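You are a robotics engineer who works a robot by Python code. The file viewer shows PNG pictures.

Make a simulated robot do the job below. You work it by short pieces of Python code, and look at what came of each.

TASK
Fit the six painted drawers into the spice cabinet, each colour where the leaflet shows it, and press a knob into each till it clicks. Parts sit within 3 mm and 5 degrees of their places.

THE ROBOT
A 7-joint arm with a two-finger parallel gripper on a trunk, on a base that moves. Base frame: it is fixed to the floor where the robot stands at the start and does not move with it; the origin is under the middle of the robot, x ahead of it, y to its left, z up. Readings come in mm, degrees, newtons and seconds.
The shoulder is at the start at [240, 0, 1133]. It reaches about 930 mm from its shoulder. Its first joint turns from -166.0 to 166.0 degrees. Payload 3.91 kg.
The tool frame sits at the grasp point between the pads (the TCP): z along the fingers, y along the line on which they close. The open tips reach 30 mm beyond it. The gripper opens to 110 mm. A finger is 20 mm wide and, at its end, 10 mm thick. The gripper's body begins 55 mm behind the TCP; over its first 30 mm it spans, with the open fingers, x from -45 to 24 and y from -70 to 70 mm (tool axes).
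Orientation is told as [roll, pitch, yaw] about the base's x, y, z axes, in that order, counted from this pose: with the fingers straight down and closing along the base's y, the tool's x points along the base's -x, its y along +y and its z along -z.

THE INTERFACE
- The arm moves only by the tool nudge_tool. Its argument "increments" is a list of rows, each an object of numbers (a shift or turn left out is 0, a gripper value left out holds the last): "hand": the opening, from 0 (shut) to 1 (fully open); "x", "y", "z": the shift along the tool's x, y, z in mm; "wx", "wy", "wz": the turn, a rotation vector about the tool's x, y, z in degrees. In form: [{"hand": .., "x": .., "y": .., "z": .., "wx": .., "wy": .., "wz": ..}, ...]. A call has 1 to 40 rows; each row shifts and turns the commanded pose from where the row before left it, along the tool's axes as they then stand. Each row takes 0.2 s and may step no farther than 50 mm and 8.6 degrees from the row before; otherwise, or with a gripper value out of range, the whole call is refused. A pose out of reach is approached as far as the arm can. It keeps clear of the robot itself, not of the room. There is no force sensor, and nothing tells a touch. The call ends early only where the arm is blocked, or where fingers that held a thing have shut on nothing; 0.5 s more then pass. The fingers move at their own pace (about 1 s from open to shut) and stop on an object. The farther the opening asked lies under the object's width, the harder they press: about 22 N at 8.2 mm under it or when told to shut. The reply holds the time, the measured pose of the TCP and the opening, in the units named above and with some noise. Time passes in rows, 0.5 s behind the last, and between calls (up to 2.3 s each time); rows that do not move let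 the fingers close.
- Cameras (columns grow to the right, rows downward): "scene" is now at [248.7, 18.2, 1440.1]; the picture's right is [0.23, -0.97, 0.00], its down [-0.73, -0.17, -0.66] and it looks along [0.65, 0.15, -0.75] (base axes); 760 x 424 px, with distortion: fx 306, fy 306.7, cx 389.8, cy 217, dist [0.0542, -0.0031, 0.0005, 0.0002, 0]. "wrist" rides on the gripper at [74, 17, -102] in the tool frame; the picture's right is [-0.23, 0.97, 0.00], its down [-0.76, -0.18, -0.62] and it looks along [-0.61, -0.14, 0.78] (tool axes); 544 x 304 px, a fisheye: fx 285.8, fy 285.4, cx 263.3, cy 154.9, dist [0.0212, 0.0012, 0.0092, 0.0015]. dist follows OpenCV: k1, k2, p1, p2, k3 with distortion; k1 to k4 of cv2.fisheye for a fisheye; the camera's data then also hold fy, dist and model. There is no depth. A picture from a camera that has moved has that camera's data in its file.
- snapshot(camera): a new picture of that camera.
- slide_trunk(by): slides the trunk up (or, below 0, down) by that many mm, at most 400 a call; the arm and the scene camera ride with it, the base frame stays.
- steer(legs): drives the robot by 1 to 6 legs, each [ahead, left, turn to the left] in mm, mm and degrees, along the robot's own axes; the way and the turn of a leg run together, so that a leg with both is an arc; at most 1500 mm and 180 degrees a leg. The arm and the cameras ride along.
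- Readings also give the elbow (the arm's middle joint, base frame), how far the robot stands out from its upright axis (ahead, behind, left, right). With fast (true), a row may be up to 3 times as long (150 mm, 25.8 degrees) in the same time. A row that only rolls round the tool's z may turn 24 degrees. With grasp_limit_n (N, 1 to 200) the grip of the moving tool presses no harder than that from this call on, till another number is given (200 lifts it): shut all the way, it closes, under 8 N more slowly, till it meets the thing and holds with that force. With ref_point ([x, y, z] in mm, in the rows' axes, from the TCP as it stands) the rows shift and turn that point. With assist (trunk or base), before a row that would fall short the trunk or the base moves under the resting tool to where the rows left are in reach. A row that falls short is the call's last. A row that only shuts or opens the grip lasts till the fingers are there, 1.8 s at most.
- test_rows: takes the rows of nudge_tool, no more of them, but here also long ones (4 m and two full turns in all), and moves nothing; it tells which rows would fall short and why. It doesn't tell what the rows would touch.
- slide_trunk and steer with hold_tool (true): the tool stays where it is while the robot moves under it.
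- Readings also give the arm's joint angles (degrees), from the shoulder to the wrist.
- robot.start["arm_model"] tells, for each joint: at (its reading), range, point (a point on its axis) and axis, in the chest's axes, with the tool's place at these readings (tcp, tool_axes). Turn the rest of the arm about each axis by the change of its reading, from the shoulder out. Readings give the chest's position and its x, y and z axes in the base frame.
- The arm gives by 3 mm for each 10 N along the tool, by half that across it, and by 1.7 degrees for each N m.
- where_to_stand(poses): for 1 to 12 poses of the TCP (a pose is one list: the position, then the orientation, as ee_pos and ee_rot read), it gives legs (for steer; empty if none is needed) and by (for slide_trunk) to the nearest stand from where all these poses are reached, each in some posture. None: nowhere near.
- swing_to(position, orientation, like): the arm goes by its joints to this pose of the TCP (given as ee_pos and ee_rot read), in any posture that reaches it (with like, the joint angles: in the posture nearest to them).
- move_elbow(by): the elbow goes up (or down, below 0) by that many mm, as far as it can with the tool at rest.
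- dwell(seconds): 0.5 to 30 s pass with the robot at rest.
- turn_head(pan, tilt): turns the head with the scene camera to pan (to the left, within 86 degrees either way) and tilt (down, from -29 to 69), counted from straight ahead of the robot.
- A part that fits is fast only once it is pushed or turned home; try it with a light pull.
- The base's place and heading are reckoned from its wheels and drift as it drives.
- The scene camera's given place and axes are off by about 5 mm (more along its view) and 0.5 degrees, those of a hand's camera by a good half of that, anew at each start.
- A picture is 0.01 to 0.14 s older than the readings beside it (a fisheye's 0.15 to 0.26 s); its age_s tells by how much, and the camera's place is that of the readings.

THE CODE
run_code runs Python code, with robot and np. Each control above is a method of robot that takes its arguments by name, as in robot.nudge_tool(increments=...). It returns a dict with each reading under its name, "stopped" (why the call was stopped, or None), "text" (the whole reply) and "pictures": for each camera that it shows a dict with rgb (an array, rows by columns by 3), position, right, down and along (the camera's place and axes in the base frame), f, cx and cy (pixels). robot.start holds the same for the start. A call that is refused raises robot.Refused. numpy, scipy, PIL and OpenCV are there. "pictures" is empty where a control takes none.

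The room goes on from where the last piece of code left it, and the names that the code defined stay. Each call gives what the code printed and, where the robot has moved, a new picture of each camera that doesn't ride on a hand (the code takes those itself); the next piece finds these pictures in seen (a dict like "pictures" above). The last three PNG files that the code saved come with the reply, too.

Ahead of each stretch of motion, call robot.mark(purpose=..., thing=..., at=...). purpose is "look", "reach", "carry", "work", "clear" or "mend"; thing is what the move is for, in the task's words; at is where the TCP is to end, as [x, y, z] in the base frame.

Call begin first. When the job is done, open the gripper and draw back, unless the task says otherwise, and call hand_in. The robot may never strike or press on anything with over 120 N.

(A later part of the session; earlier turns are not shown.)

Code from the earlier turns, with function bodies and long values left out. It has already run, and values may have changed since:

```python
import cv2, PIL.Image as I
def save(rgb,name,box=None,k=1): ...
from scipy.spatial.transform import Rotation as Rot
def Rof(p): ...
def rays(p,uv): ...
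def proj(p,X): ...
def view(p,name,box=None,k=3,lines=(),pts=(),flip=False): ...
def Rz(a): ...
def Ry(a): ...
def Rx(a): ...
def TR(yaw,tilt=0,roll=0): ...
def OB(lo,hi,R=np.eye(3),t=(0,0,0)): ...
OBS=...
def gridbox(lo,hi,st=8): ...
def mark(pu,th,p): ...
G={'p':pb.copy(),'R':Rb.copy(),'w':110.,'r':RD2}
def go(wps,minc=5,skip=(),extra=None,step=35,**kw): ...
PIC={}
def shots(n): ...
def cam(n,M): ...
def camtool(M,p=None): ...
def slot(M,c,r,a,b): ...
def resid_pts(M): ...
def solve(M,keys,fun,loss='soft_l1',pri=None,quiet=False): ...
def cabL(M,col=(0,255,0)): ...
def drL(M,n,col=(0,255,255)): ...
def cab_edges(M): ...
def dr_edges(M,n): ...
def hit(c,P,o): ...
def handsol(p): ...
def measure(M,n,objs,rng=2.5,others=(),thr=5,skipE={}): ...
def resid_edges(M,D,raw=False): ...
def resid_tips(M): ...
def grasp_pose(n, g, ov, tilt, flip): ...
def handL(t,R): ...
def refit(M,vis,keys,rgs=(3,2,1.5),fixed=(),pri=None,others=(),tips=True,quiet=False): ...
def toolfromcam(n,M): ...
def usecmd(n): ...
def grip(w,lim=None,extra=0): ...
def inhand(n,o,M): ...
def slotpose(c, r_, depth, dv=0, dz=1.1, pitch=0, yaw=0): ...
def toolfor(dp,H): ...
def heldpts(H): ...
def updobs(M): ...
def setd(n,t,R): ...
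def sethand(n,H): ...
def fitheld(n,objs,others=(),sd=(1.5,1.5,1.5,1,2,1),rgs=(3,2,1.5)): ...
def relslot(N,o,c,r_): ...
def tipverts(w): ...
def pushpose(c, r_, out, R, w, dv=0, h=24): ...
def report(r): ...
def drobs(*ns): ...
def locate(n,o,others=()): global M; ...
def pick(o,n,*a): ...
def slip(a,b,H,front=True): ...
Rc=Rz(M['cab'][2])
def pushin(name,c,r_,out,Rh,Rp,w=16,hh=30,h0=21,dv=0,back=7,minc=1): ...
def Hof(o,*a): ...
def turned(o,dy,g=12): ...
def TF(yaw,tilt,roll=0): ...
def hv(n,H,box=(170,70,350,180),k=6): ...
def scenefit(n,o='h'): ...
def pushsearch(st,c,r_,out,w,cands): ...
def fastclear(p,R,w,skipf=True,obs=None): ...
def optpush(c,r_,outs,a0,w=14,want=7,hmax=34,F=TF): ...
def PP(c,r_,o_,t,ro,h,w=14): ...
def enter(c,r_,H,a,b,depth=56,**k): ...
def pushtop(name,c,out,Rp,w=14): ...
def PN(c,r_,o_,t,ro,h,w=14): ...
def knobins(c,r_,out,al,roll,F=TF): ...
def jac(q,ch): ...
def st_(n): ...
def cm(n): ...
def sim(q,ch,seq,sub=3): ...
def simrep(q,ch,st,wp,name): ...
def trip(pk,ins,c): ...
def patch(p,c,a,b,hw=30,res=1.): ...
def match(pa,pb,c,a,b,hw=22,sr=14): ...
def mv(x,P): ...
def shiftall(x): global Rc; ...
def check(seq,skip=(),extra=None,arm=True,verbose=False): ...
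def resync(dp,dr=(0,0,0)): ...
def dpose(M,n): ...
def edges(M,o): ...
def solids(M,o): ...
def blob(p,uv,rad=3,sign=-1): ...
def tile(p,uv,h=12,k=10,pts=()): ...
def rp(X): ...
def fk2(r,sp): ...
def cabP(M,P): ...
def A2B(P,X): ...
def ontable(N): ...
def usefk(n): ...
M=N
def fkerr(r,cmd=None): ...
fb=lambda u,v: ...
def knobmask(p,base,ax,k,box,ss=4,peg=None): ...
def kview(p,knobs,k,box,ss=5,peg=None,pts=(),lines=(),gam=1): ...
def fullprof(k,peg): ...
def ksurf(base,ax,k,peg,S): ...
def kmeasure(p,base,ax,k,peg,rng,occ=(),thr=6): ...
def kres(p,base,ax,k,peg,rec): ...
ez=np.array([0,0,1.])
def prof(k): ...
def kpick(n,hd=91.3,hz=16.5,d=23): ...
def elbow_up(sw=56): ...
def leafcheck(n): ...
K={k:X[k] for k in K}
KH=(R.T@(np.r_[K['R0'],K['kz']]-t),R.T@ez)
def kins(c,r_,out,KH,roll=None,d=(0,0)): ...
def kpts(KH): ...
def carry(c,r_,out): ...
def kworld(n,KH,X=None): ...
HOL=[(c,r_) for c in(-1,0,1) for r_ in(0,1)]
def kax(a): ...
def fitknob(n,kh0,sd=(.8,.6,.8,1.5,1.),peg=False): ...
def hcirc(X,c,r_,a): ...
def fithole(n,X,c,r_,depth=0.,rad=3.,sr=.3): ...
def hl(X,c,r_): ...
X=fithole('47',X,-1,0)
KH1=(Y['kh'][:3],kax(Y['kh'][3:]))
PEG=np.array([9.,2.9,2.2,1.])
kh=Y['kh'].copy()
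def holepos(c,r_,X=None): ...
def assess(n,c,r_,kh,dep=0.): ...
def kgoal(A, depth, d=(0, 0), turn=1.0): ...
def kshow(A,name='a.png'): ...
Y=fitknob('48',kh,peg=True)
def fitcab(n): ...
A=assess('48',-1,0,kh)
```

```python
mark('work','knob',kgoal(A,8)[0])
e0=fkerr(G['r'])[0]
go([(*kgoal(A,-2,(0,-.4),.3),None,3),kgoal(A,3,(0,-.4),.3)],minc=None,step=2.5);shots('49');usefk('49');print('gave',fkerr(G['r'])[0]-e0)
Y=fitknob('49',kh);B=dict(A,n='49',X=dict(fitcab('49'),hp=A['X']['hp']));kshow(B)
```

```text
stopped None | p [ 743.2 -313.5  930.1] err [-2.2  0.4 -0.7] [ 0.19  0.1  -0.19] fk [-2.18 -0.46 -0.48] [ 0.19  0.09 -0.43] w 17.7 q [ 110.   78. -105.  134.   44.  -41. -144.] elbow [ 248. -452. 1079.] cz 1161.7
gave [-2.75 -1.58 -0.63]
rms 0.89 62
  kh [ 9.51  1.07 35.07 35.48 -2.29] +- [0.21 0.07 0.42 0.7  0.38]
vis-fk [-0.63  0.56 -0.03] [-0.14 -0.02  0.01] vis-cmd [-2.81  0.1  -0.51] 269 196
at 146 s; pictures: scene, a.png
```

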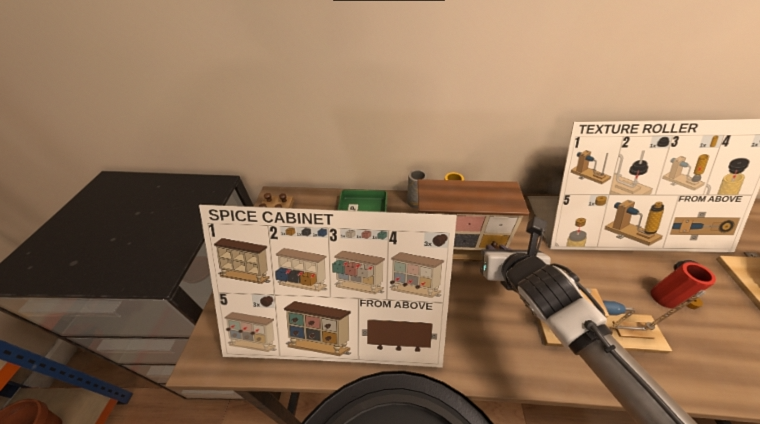

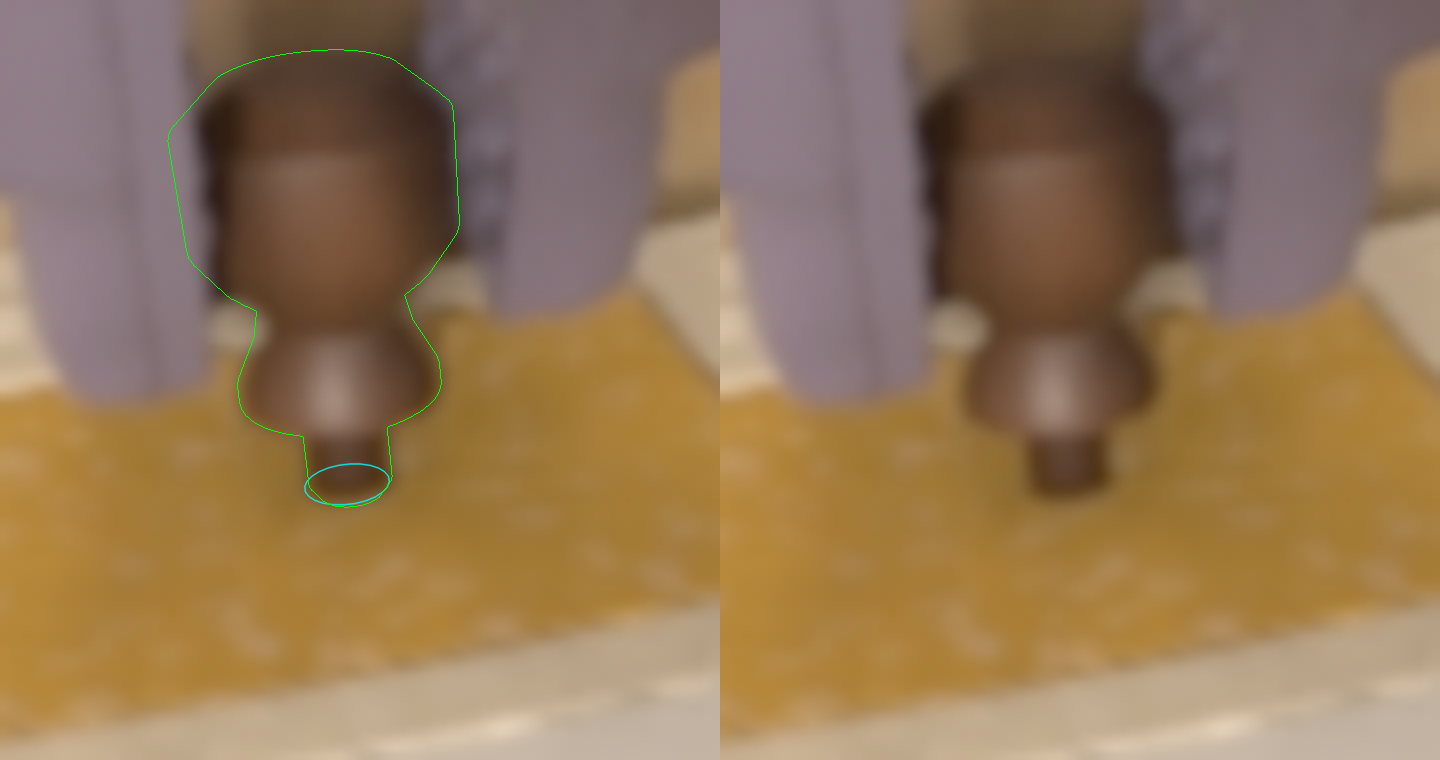

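```python
def kstep(A,depth,n,d=(0,0),turn=.3,step=2.5):
    go([kgoal(A,depth,d,turn)],minc=None,step=step);shots(n);usefk(n);X=dict(fitcab(n),hp=A['X']['hp']);t,R=toolfromcam('w'+n,X)
    print('foot-hole',Rc.T@(t+R@A['kh'][:3]-A['hole']));kshow(dict(A,n=n,X=X))
kstep(A,5.5,'50',(0,0))
```

```text
stopped None | p [ 745.7 -315.7  930.3] err [-2.1 -1.9 -0.9] [ 0.18  0.2  -0.29] fk [-2.8  -0.98 -0.2 ] [ 0.15  0.17 -0.36] w 17.7 q [ 110.   79. -105.  134.   44.  -41. -144.] elbow [ 247. -452. 1082.] cz 1163.2
vis-fk [-0.97  0.4  -0.48] [-0.14  0.    0.02] vis-cmd [-3.77 -0.58 -0.69] 263 197
foot-hole [-5.28 -0.19 -0.59]
at 147 s; pictures: scene, a.png
```

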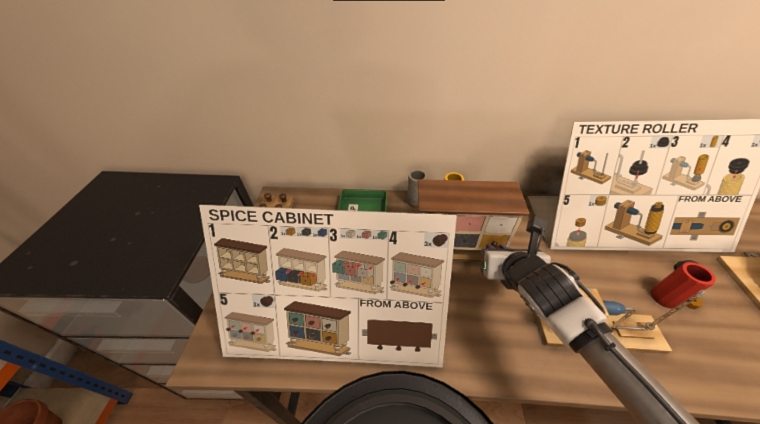

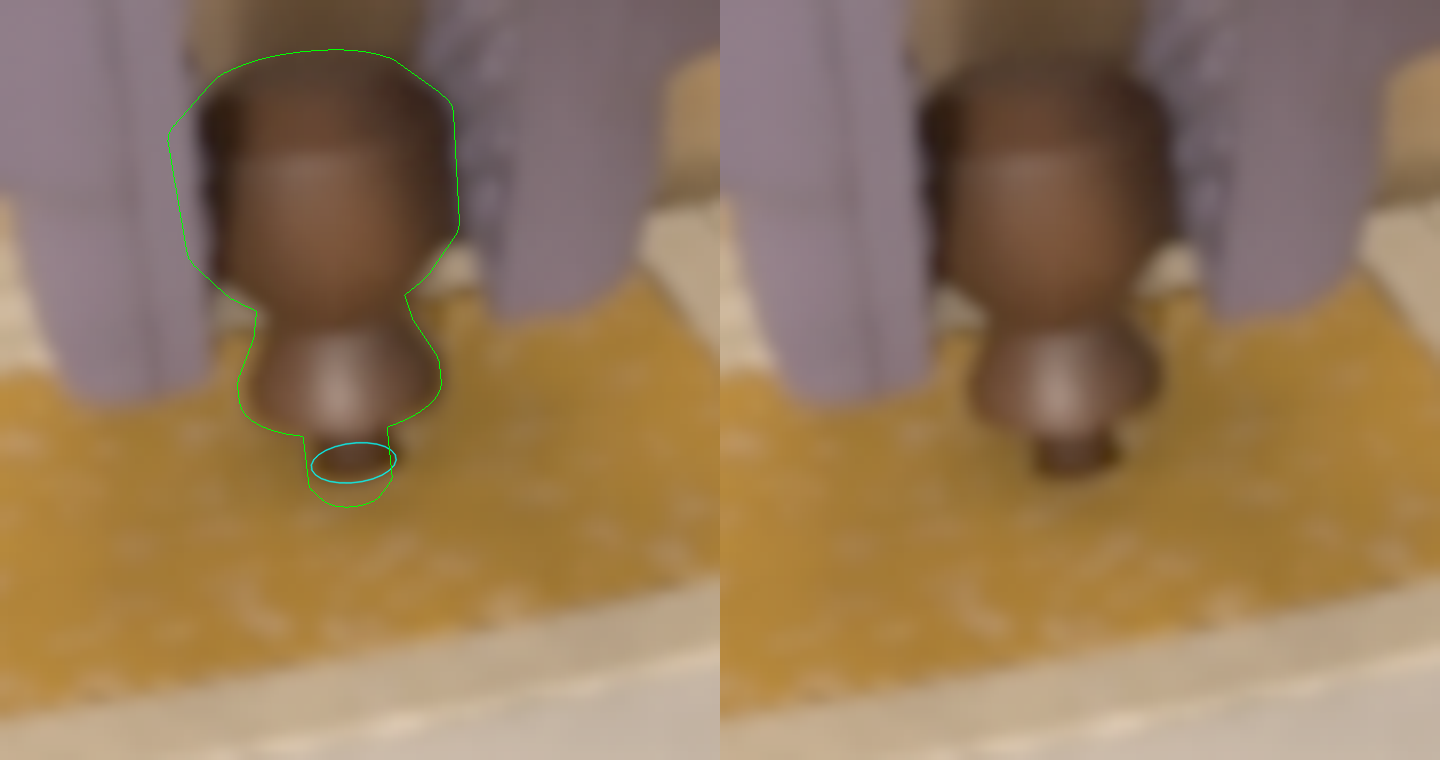

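```python
kstep(A,12.5,'51',(.4,-.2))
```

```text
stopped None | p [ 748.9 -315.1  931.9] err [-5.9 -1.9  0.9] [ 0.17  0.5  -0.29] fk [-5.1  -1.18  0.4 ] [ 0.15  0.47 -0.51] w 17.6 q [ 109.   79. -104.  133.   44.  -42. -144.] elbow [ 253. -451. 1083.] cz 1163.3
vis-fk [-0.18 -0.1  -0.44] [-0.17  0.01  0.02] vis-cmd [-5.29 -1.28 -0.04] 267 199
foot-hole [ 0.11 -0.51 -0.33]
at 148 s; pictures: scene, a.png
```

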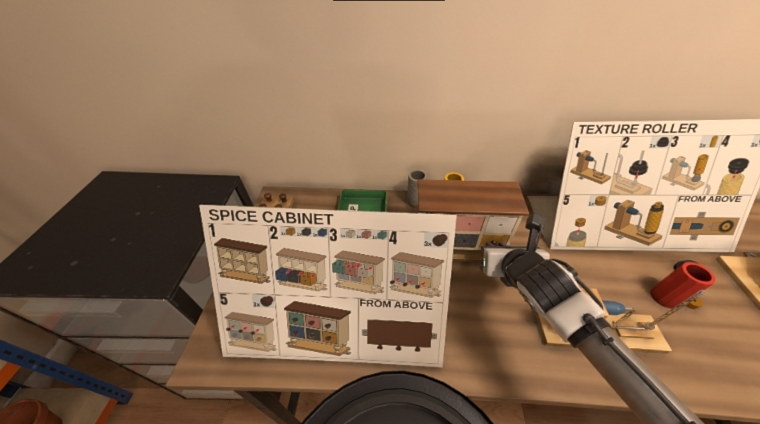

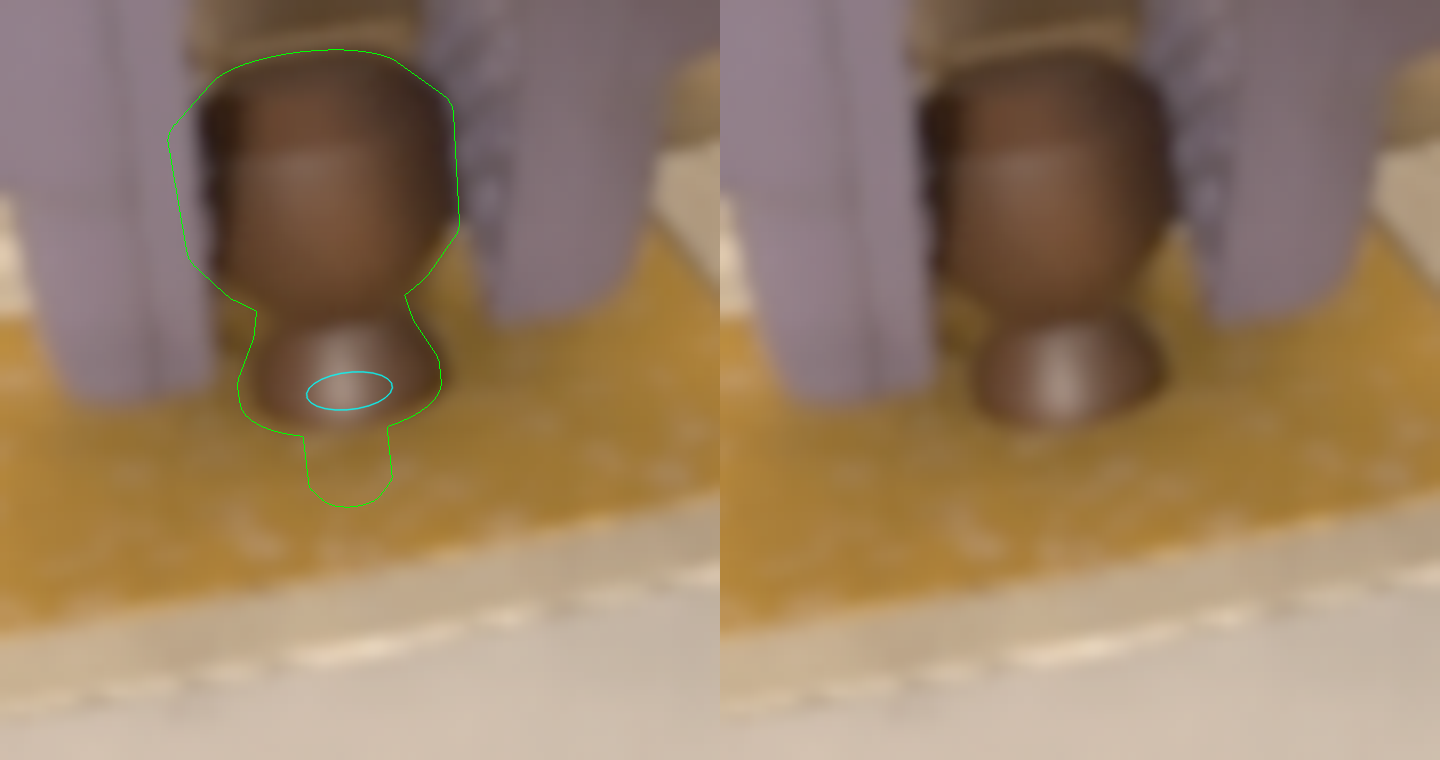

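```python
def faceshift(a,b,c,r_):
    # image shift of the drawer's face between two close pictures, as mm along the cabinet's depth
    p=cam('w'+a,M);Q=holepos(c,r_)+np.array([[0,24,20],[0,-24,20],[0,-24,-20],[0,24,-20]])@Rc.T;m=np.zeros((304,544),'uint8');cv2.fillPoly(m,[proj(p,Q).round().astype(np.int32)],255)
    ct=camtool(M);cv2.fillConvexPoly(m,cv2.convexHull(proj(ct,gridbox((-13,-27,-55),(14,27,35))).round().astype(np.int32)),0);cv2.circle(m,tuple(int(x) for x in proj(ct,[10,0,36])[0]),21,0,-1)
    def hp(n): g=np.log(PIC['w'+n]['rgb'].mean(2)+3).astype('f');return g-cv2.GaussianBlur(g,(0,0),3)
    cc,Wm=cv2.findTransformECC(hp(a),hp(b),np.eye(2,3,dtype='f'),cv2.MOTION_TRANSLATION,(3,80,1e-5),m,3);j=np.diff(proj(p,[holepos(c,r_),holepos(c,r_)-Rc[:,0]]),axis=0)[0];print('hand toward drawer, mm',(Wm[:,2]@j/(j@j)).round(2),Wm[:,2],round(cc,2))
kstep(A,14.5,'52',(.7,-.4));faceshift('51','52',-1,0)
```

```text
stopped None | p [ 751.5 -314.8  931.8] err [-5.4 -1.9  1. ] [ 0.12  0.3  -0.47] fk [-4.52 -1.38  0.74] [ 0.07  0.34 -0.46] w 17.6 q [ 108.   78. -104.  133.   44.  -42. -143.] elbow [ 254. -454. 1083.] cz 1163.3
vis-fk [-1.89 -0.29  1.06] [-0.2   0.4   0.02] vis-cmd [-6.41 -1.67  1.8 ] 267 187
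foot-hole [ 0.92 -0.64  1.19]
Traceback (most recent call last):
  File "code92", line 8, in <module>
    kstep(A,14.5,'52',(.7,-.4));faceshift('51','52',-1,0)
                                ~~~~~~~~~^^^^^^^^^^^^^^^^
  File "code92", line 7, in faceshift
    cc,Wm=cv2.findTransformECC(hp(a),hp(b),np.eye(2,3,dtype='f'),cv2.MOTION_TRANSLATION,(3,80,1e-5),m,3);j=np.diff(proj(p,[holepos(c,r_),holepos(c,r_)-Rc[:,0]]),axis=0)[0];print('hand toward drawer, mm',(Wm[:,2]@j/(j@j)).round(2),Wm[:,2],round(cc,2))
          ~~~~~~~~~~~~~~~~~~~~^^^^^^^^^^^^^^^^^^^^^^^^^^^^^^^^^^^^^^^^^^^^^^^^^^^^^^^^^^^^^^^^^^^^^^^^^^
cv2.error: OpenCV(4.12.0) /io/opencv/modules/video/src/ecc.cpp:589: error: (-7:Iterations do not converge) The algorithm stopped before its convergence. The correlation is going to be minimized. Images may be uncorrelated or non-overlapped in function 'findTransformECC'
at 149 s; pictures: scene, a.png
```

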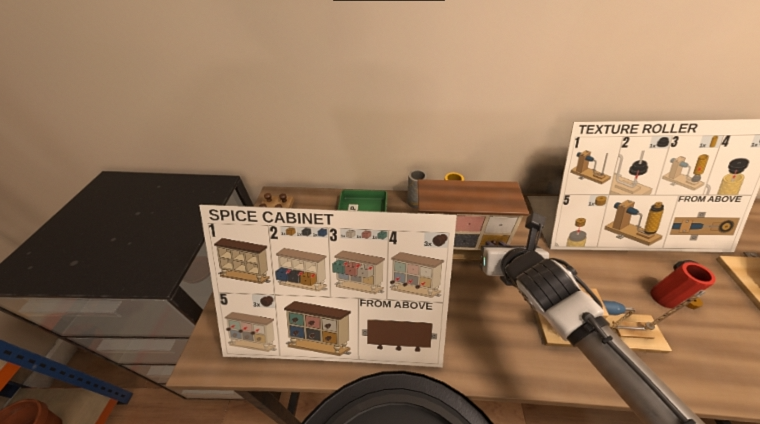

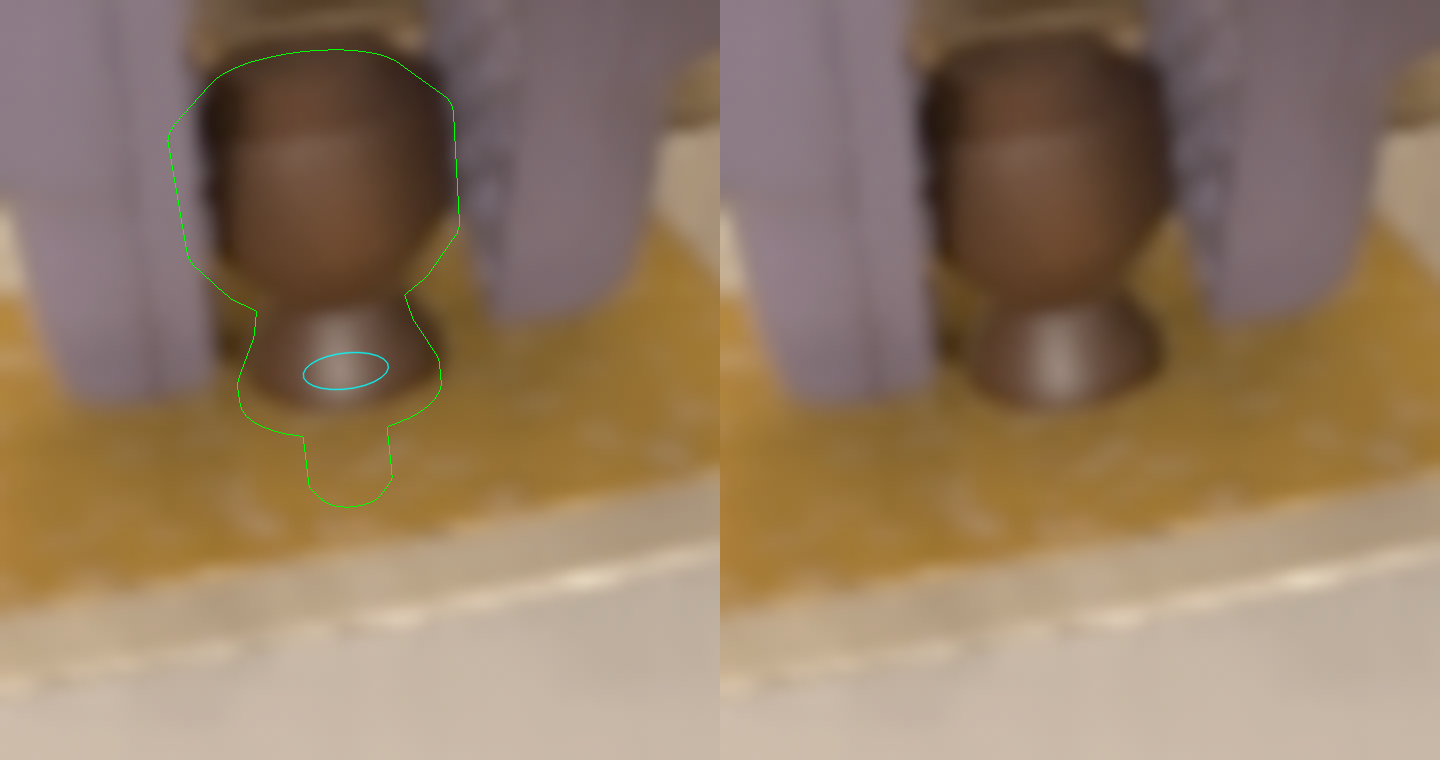

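```python
kstep(A,6.3,'53',(.2,0),step=4)
def strip(ns,name='b.png',b=(220,55,300,145),k=6):
    save(np.hstack([view(dict(PIC['w'+n],rgb=(255*(PIC['w'+n]['rgb']/255.)**.7).astype('uint8')),None,b,k,flip=True) for n in ns]),name)
strip(['51','52','53'],b=(220,30,300,145))
```

```text
stopped None | p [ 750.  -313.6  930.9] err [ 1.4 -0.1 -0.3] [ 0.22 -0.4  -0.29] fk [ 1.06 -0.38  0.42] [ 0.14 -0.38 -0.26] w 17.9 q [ 110.   78. -105.  133.   43.  -41. -144.] elbow [ 250. -451. 1080.] cz 1163.1
vis-fk [ 1.38 -0.02 -0.7 ] [-0.24  0.09 -0.05] vis-cmd [ 2.45 -0.41 -0.29] 270 203
foot-hole [1.85 0.   0.09]
at 150 s; pictures: scene, a.png, b.png
```

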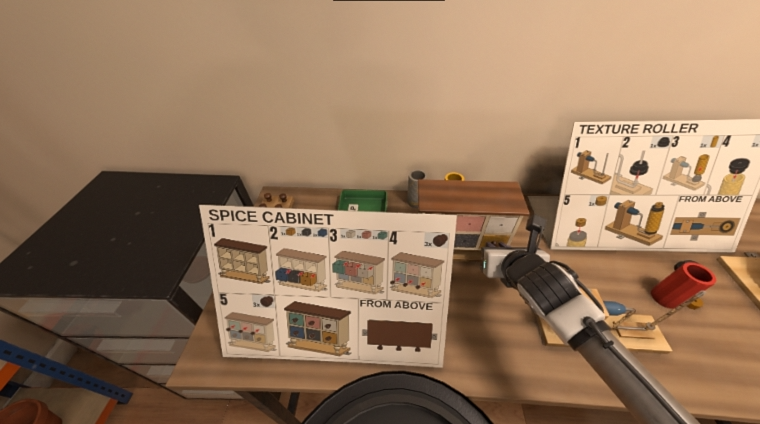

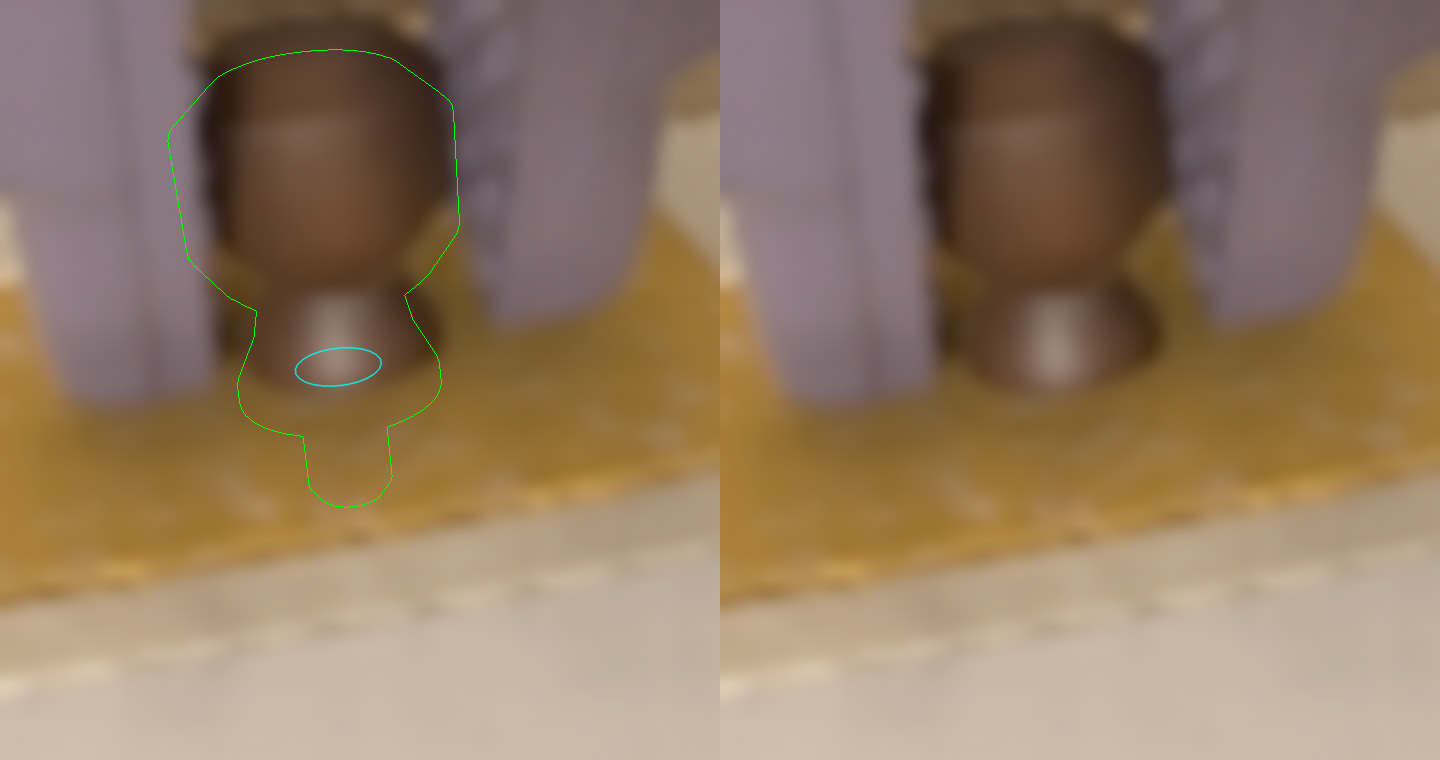

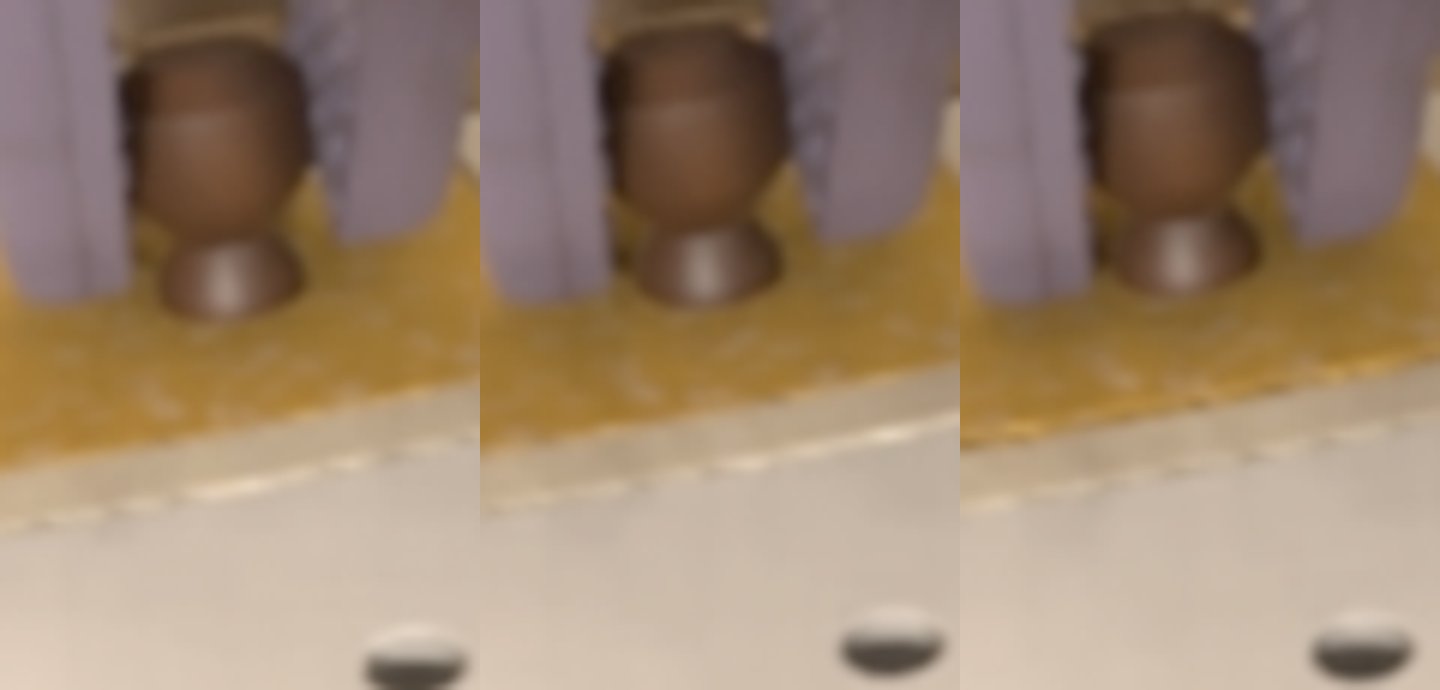

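```python
kstep(A,11.8,'54',(.3,0),step=4)
mark('clear','knob',kgoal(A,-25)[0]);grip(32);shots('55');usefk('55');strip(['53','54','55'],b=(220,30,300,145))
```

```text
stopped None | p [ 752.5 -313.8  931.3] err [-1.6 -0.5  0.1] [ 0.12  0.2  -0.47] fk [-2.18 -0.02 -0.07] [ 0.26  0.09 -0.29] w 17.9 q [ 109.   78. -104.  133.   44.  -41. -143.] elbow [ 251. -452. 1082.] cz 1163.1
vis-fk [-0.31 -0.64 -0.17] [-0.2  -0.12  0.1 ] vis-cmd [-2.49 -0.66 -0.24] 263 195
foot-hole [ 2.34  0.   -0.05]
stopped None | p [ 752.1 -312.7  931.2] err [-2.   0.7  0. ] [-0.18  0.08 -0.17] fk [-2.01  0.36 -0.34] [-0.18  0.04 -0.2 ] w 32.3 q [ 109.   78. -104.  133.   44.  -42. -144.] elbow [ 252. -450. 1078.] cz 1162.9
at 151 s; pictures: scene, a.png, b.png
```

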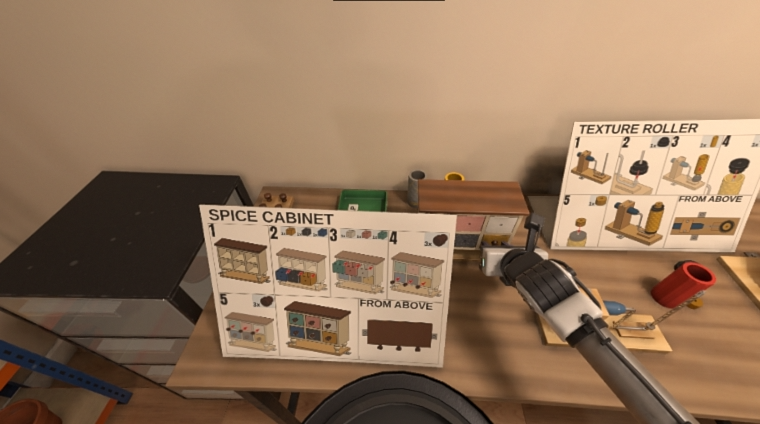

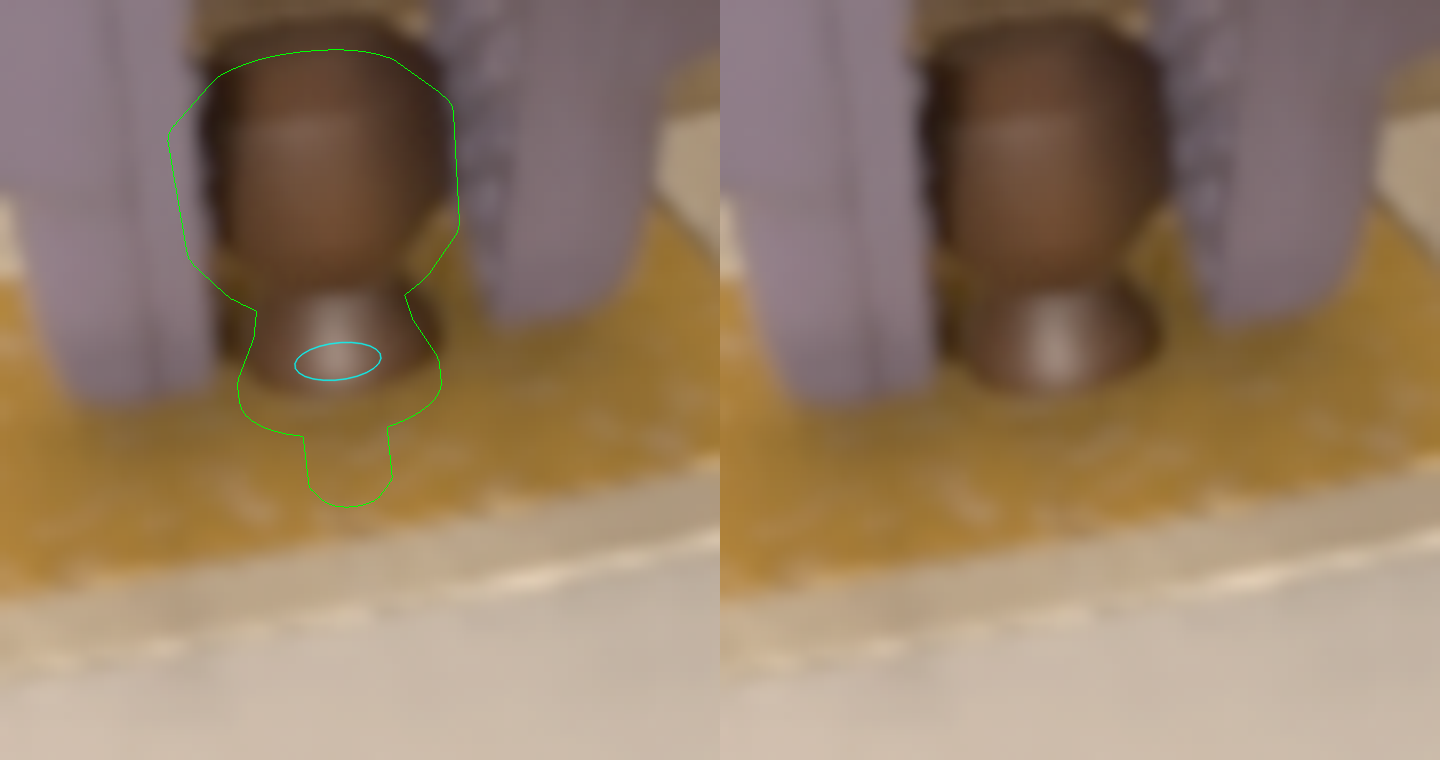

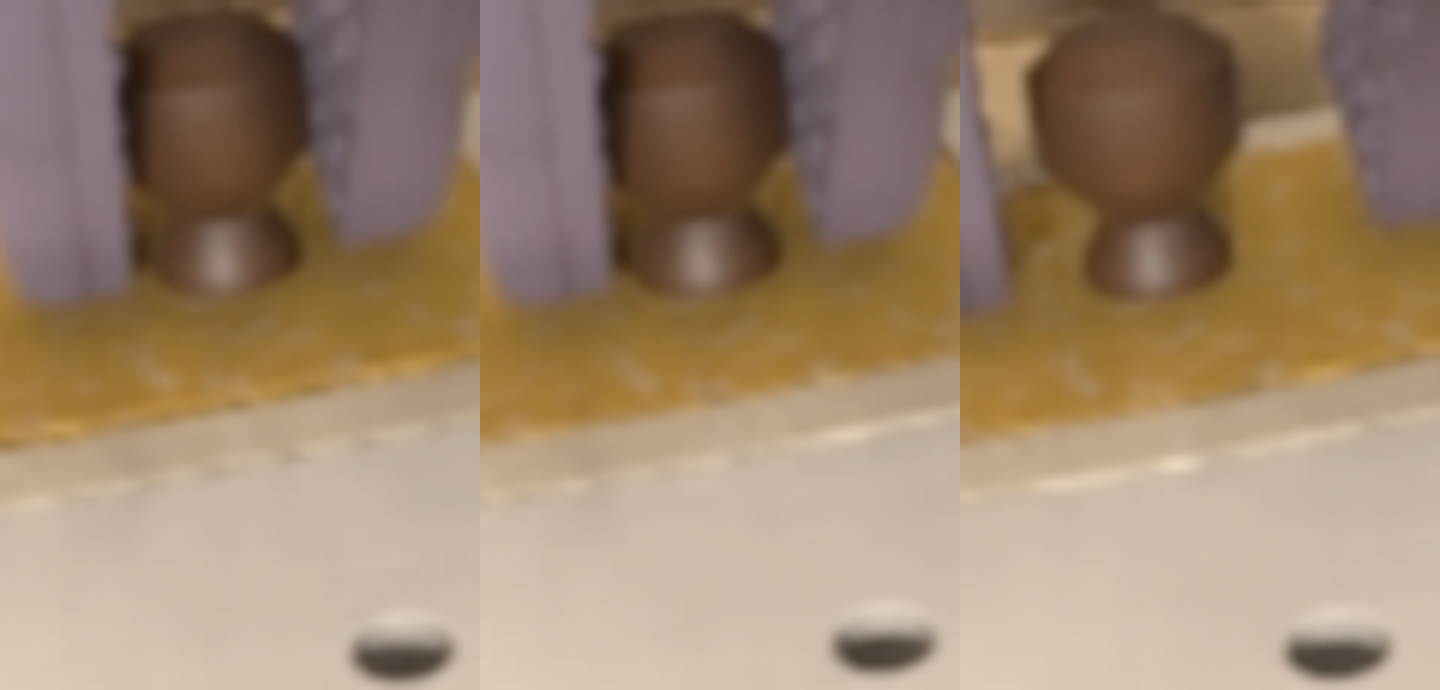

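```python
def addknob(c,r_): OBS['kn%d%d'%(c,r_)]=OB((-24,-9.5,-9.5),(0,9.5,9.5),Rc,holepos(c,r_))
addknob(-1,0);LEFT=['R1','R2','L0','L1','L2']
def fetch(n,c,r_,tag):
    pk=kpick(n);mark('reach','knob',pk[0]);p,R=G['p'],G['R']
    wp=[(p-Rc[:,0]*34,R,32,20)]+([((718,-255,p[2]+25),TF(0,48,55))] if c==1 else [])+[((728,-288,1066),TF(-12,35,25 if c>=0 else 5)),((810,-130,1082),TF(-45,25,10)),((.5*(pk[0][0]+870),115,1058),TR(95,36))]
    go(wp,minc=5,skip=[('fing','cab'),('fing','kn%d%d'%(c,r_))]);elbow_up(54)
    go([(pk[0]+[0,-16,20],pk[1])],minc=8);shots(tag);usefk(tag);return racklook(n,tag)
def racklook(n,tag):
    X={**M,**K};e='ew'+tag;X[e]=np.zeros(6);ks=[m for m in LEFT]
    for rg in(4,2.5,1.5):
        RE=[kmeasure(cam('w'+tag,X),np.r_[X[m],X['kz']],ez,X['k'],None,rg,handsol(PIC['w'+tag])+[OB((-9,-9,9),(9,9,23),t=np.r_[X[j],X['kz']]) for j in ks if j!=m]) for m in ks]
        X=solve(X,[e],lambda Y:np.concatenate([kres(cam('w'+tag,Y),np.r_[Y[m],Y['kz']],ez,Y['k'],None,rc)*(1 if m==n else .3) for m,rc in zip(ks,RE) if len(rc)]),'c',pri={e:(np.zeros(6),np.array([1,1,.5,.05,.05,.1]))},quiet=True)
    t,R=toolfromcam('w'+tag,X);print('vis-cmd',t-G['p'],'vis-fk',t-PIC['w'+tag]['fk'][0],[len(r) for r in RE])
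    save(kview(cam('w'+tag,X),[(np.r_[K[m],K['kz']],ez) for m in ks],K['k'],(120,30,400,190),4),'a.png');return t-G['p']
off=fetch('R1',-1,0,'56')
```

```text
20 rows; clearance [(18.2, 7, 'bump', 'leaf'), (21.9, 1, 'body', 'handle'), (24.9, 4, 'fing', 'lid'), (27.3, 6, 'body', 'leaf'), (30.2, 19, 'fore', 'leaf')] q [ 32.  90. -81.  86. 113. -72. -43.] sw 97
stopped None | p [ 884.5  115.9 1057.2] err [ 0.5  0.9 -0.8] [-0.31  0.05 -0.04] fk [ 0.65  1.27 -0.05] [-0.28  0.   -0.09] w 32.7 q [ 32.  90. -81.  86. 113. -72. -43.] elbow [ 654. -269. 1169.] cz 1164.9
stopped None | p [ 884.1  115.4 1057. ] err [ 0.2  0.4 -1. ] [-0.29 -0.11 -0.06] fk [ 0.37  0.04 -0.35] [-0.29 -0.1  -0.13] w 32.7 q [  30.  114. -108.   86.  148.  -53.  -60.] elbow [ 641. -247. 1299.] cz 1164.0
swivel 60.87882521146024
6 rows; clearance [(19.2, 5, 'upper', 'leaf'), (19.4, 5, 'fore', 'leaf'), (27.1, 5, 'fing', 'rack'), (43.6, 5, 'fing', 'table'), (50.5, 5, 'cam', 'tray')] q [  19.   95. -110.   78.  130.  -43.  -52.] sw 71
stopped None | p [899.2 199.2 911.9] err [ 1.3 -0.3 -1.5] [-0.   0.  -0.1] fk [ 1.66 -0.32 -0.73] [-0.18  0.15 -0.06] w 32.7 q [  19.   95. -110.   78.  130.  -44.  -52.] elbow [ 683. -196. 1181.] cz 1162.0
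vis-cmd [ 0.33  0.09 -0.61] vis-fk [-1.33  0.41  0.13] [84, 44, 29, 24, 0]
at 159 s; pictures: scene, a.png
```

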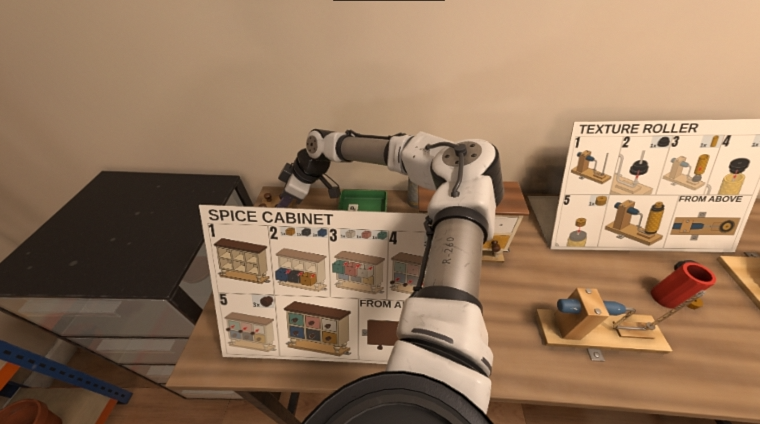

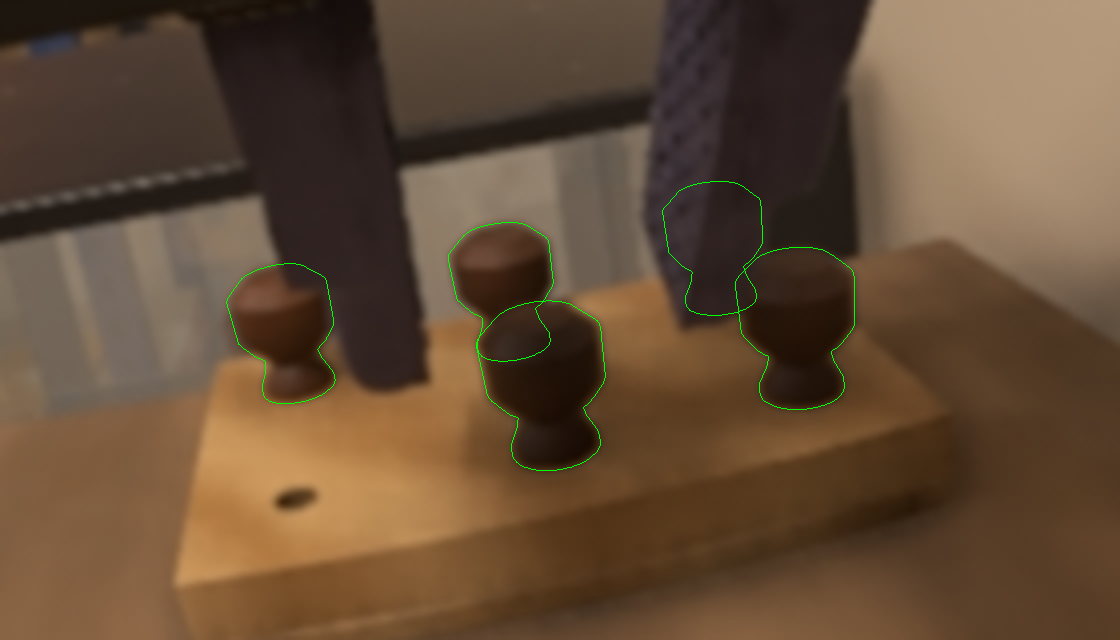

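```python
elbow_up(56)
def take(n,off,tag):
    global KH
    pk=kpick(n,hz=17.2);go([(pk[0]-off,pk[1])],minc=3,step=14);r=grip(0);shots(tag);usefk(tag);LEFT.remove(n)
    if abs(r['grip_width']-17.8)>1: raise RuntimeError('width')
    t=G['p']+off;KH=(G['R'].T@(np.r_[K[n],K['kz']]-t),G['R'].T@ez);print(KH,'fk',PIC['w'+tag]['fk'][0]-G['p']);return np.r_[KH[0],38,0]
def bring(c,r_,kh0,tag,out=15):
    mark('carry','knob',kins(c,r_,0,KH)[0])
    go(carry(c,r_,out),minc=5,extra=np.array([KH[0]-8*KH[1],KH[0]]),skip=[('held','rack'),('held','table'),('fing','rack')]);shots(tag);usefk(tag)
    kh=fitknob(tag,kh0,sd=(.6,.6,.6,.6,1.))['kh'];A=assess(tag,c,r_,kh);kshow(A);view(cam('w'+tag,A['X']),'b.png',(0,0,544,220),2.5,cabL(A['X']),[holepos(*h) for h in HOL],flip=True);return A
def carry(c,r_,out):
    pk=(G['p'],G['R']);ins=kins(c,r_,out,KH)
    return [(pk[0]+[0,0,18],None,None,14),(pk[0]+[0,-8,85],None),((850,70,1055),TR(100,32)),((805,-140,1082),TF(-45,25,10)),((728,-288,1068),TF(-12,35,25 if c>=0 else 5))]+([((718,-255,ins[0][2]+25),TF(0,48,55))] if c==1 else [])+[(ins[0]+[-9,-6,10],ins[1]),(*ins,None,12)]
kh0=take('R1',off,'57');A=bring(0,0,kh0,'58')
```

```text
stopped None | p [898.9 199.2 911.8] err [ 1.  -0.2 -1.6] [ 0.   -0.08 -0.16] fk [1.49 0.64 0.11] [-0.1  -0.07 -0.05] w 32.7 q [  14.  104. -123.   78.  152.  -37.  -64.] elbow [ 682. -167. 1230.] cz 1163.8
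swivel 55.178473977144186
3 rows; clearance [(8.4, 2, 'fing', 'rack'), (22.5, 2, 'fore', 'leaf'), (23.8, 2, 'upper', 'leaf'), (24.9, 2, 'fing', 'table'), (31.9, 2, 'cam', 'tray')] q [  15.   96. -115.   76.  137.  -39.  -56.] sw 66
stopped None | p [899.6 216.1 893.4] err [ 2.   0.7 -1.3] [-0.   0.  -0.1] fk [ 1.45 -0.28 -0.91] [-0.08  0.09 -0.07] w 32.7 q [  13.  100. -121.   76.  146.  -37.  -60.] elbow [ 689. -160. 1207.] cz 1163.1
stopped None | p [899.6 216.1 893.7] err [ 2.   0.7 -1. ] [-0.1 -0.   0. ] fk [ 1.87 -0.32  0.08] [-0.1  -0.02 -0.07] w 18.1 q [  13.  100. -121.   76.  146.  -37.  -60.] elbow [ 689. -160. 1207.] cz 1163.2
(array([10.59, -0.  , 36.55]), array([-0.62,  0.  , -0.79])) fk [ 1.87 -0.32  0.08]
27 rows; clearance [(7.0, 26, 'held', 'cab'), (17.8, 22, 'held', 'lid'), (20.5, 26, 'fing', 'cab'), (24.7, 22, 'fing', 'lid'), (27.3, 18, 'bump', 'leaf')] q [ 114.   70. -105.  136.   59.  -39. -142.] sw 104
stopped None | p [ 730.4 -253.1  928.2] err [-0.8  1.5 -0.9] [ 0.07  0.05 -0.04] fk [-0.6  -0.37 -0.22] [ 0.11  0.04 -0.04] w 18.1 q [ 115.   68. -105.  136.   60.  -40. -144.] elbow [ 227. -422. 1017.] cz 1163.3
rms 0.69 72
  kh [10.03  0.16 37.06 37.6   0.93] +- [0.2  0.06 0.32 0.51 0.37]
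vis-fk [ 0.07 -0.83  0.47] [-0.02  0.2   0.08] vis-cmd [-0.53 -1.2   0.26] 251 181
hole [0.   0.26 0.53 2.96] tip-hole [-7.57 -1.   -1.04] foot-hole [-15.56  -1.15  -1.01] axis deg [-1.05  0.22]
at 167 s; pictures: scene, a.png, b.png
```

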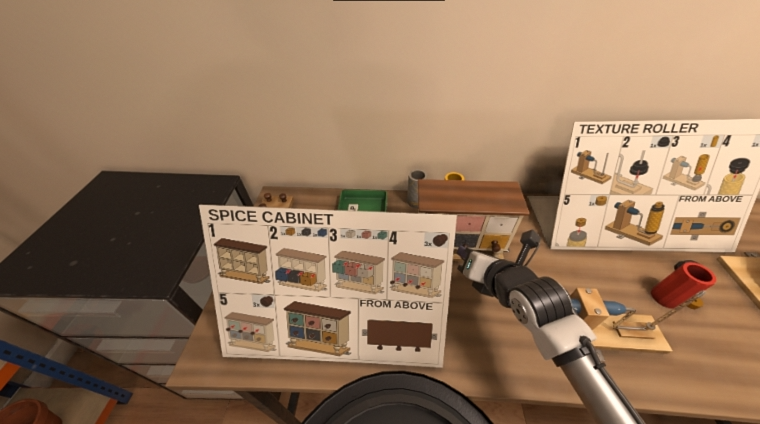

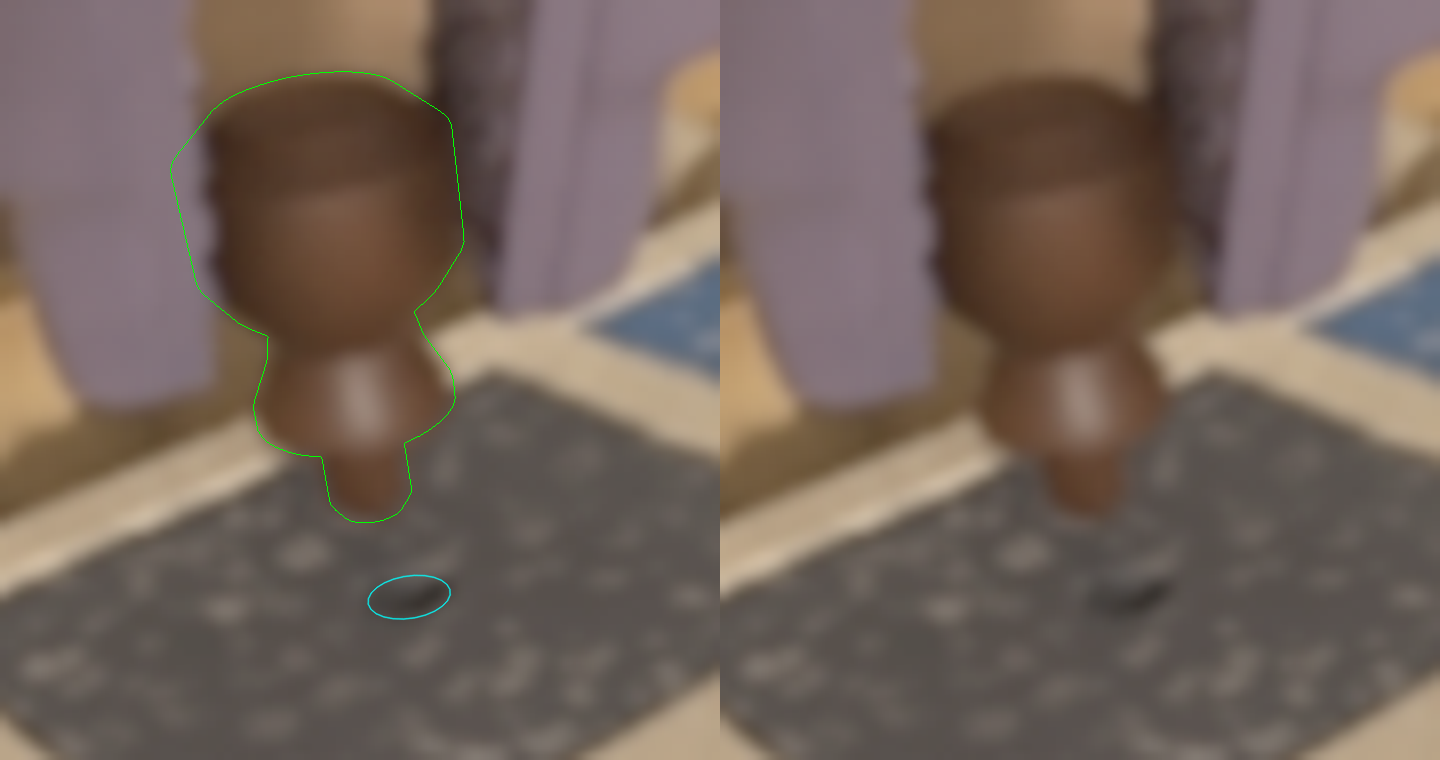

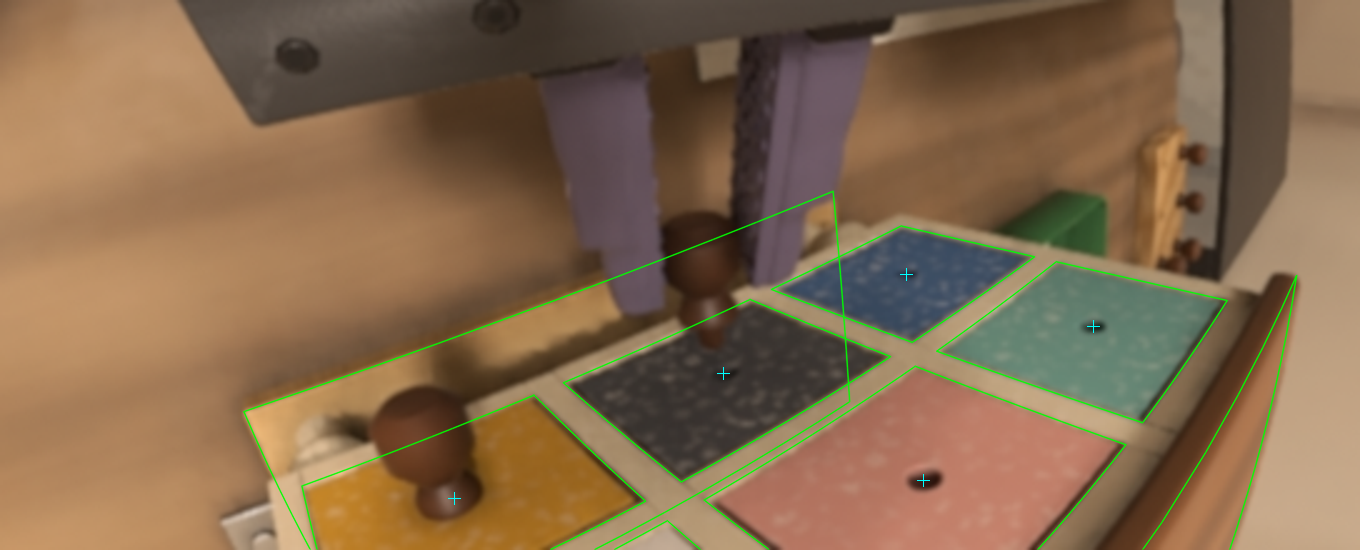

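```python
def seat(n,X,c,r_):
    p=cam('w'+n,X);Y={'s':np.zeros(5)};b=lambda Y:holepos(c,r_)+Rc@(Y['s'][:3]+[0,0,.3]);a=lambda Y:Rc@Rz(Y['s'][3])@Ry(Y['s'][4])@[-1.,0,0]
    for rg in(3,1.5):
        rc=kmeasure(p,b(Y),a(Y),K['k'],None,rg,handsol(PIC['w'+n]))
        if len(rc)<15: print('seat',c,r_,'not seen');return
        Y=solve(Y,['s'],lambda Y:kres(p,b(Y),a(Y),K['k'],None,rc),'c',pri={'s':(np.zeros(5),np.array([3,.15,.15,3,3]))},quiet=True)
    print('seat',c,r_,Y['s'],len(rc))
seat('58',A['X'],-1,0)
def kenter(A,n,d=(0,0)):
    mark('work','knob',kgoal(A,8)[0]);go([(*kgoal(A,-2.5,d,.5),None,4),kgoal(A,4,d,.5)],minc=None,step=2.5);shots(n);usefk(n);X=dict(fitcab(n),hp=A['X']['hp']);t,R=toolfromcam('w'+n,X)
    print('foot-hole',Rc.T@(t+R@A['kh'][:3]-A['hole']));kshow(dict(A,n=n,X=X))
kenter(A,'59')
```

```text
seat -1 0 [-0.98 -0.59  0.12  2.23  0.69] 102
stopped None | p [ 738.4 -252.8  929.6] err [-4.2  0.1 -0.5] [0.11 0.7  0.07] fk [-4.4  -1.07 -0.17] [0.09 0.66 0.11] w 18.1 q [ 113.   67. -104.  135.   59.  -42. -142.] elbow [ 237. -425. 1015.] cz 1163.7
vis-fk [-0.13 -0.9  -0.43] [-0.11  0.09  0.07] vis-cmd [-4.53 -1.97 -0.6 ] 244 179
foot-hole [-8.16 -0.7  -1.17]
at 169 s; pictures: scene, a.png
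```

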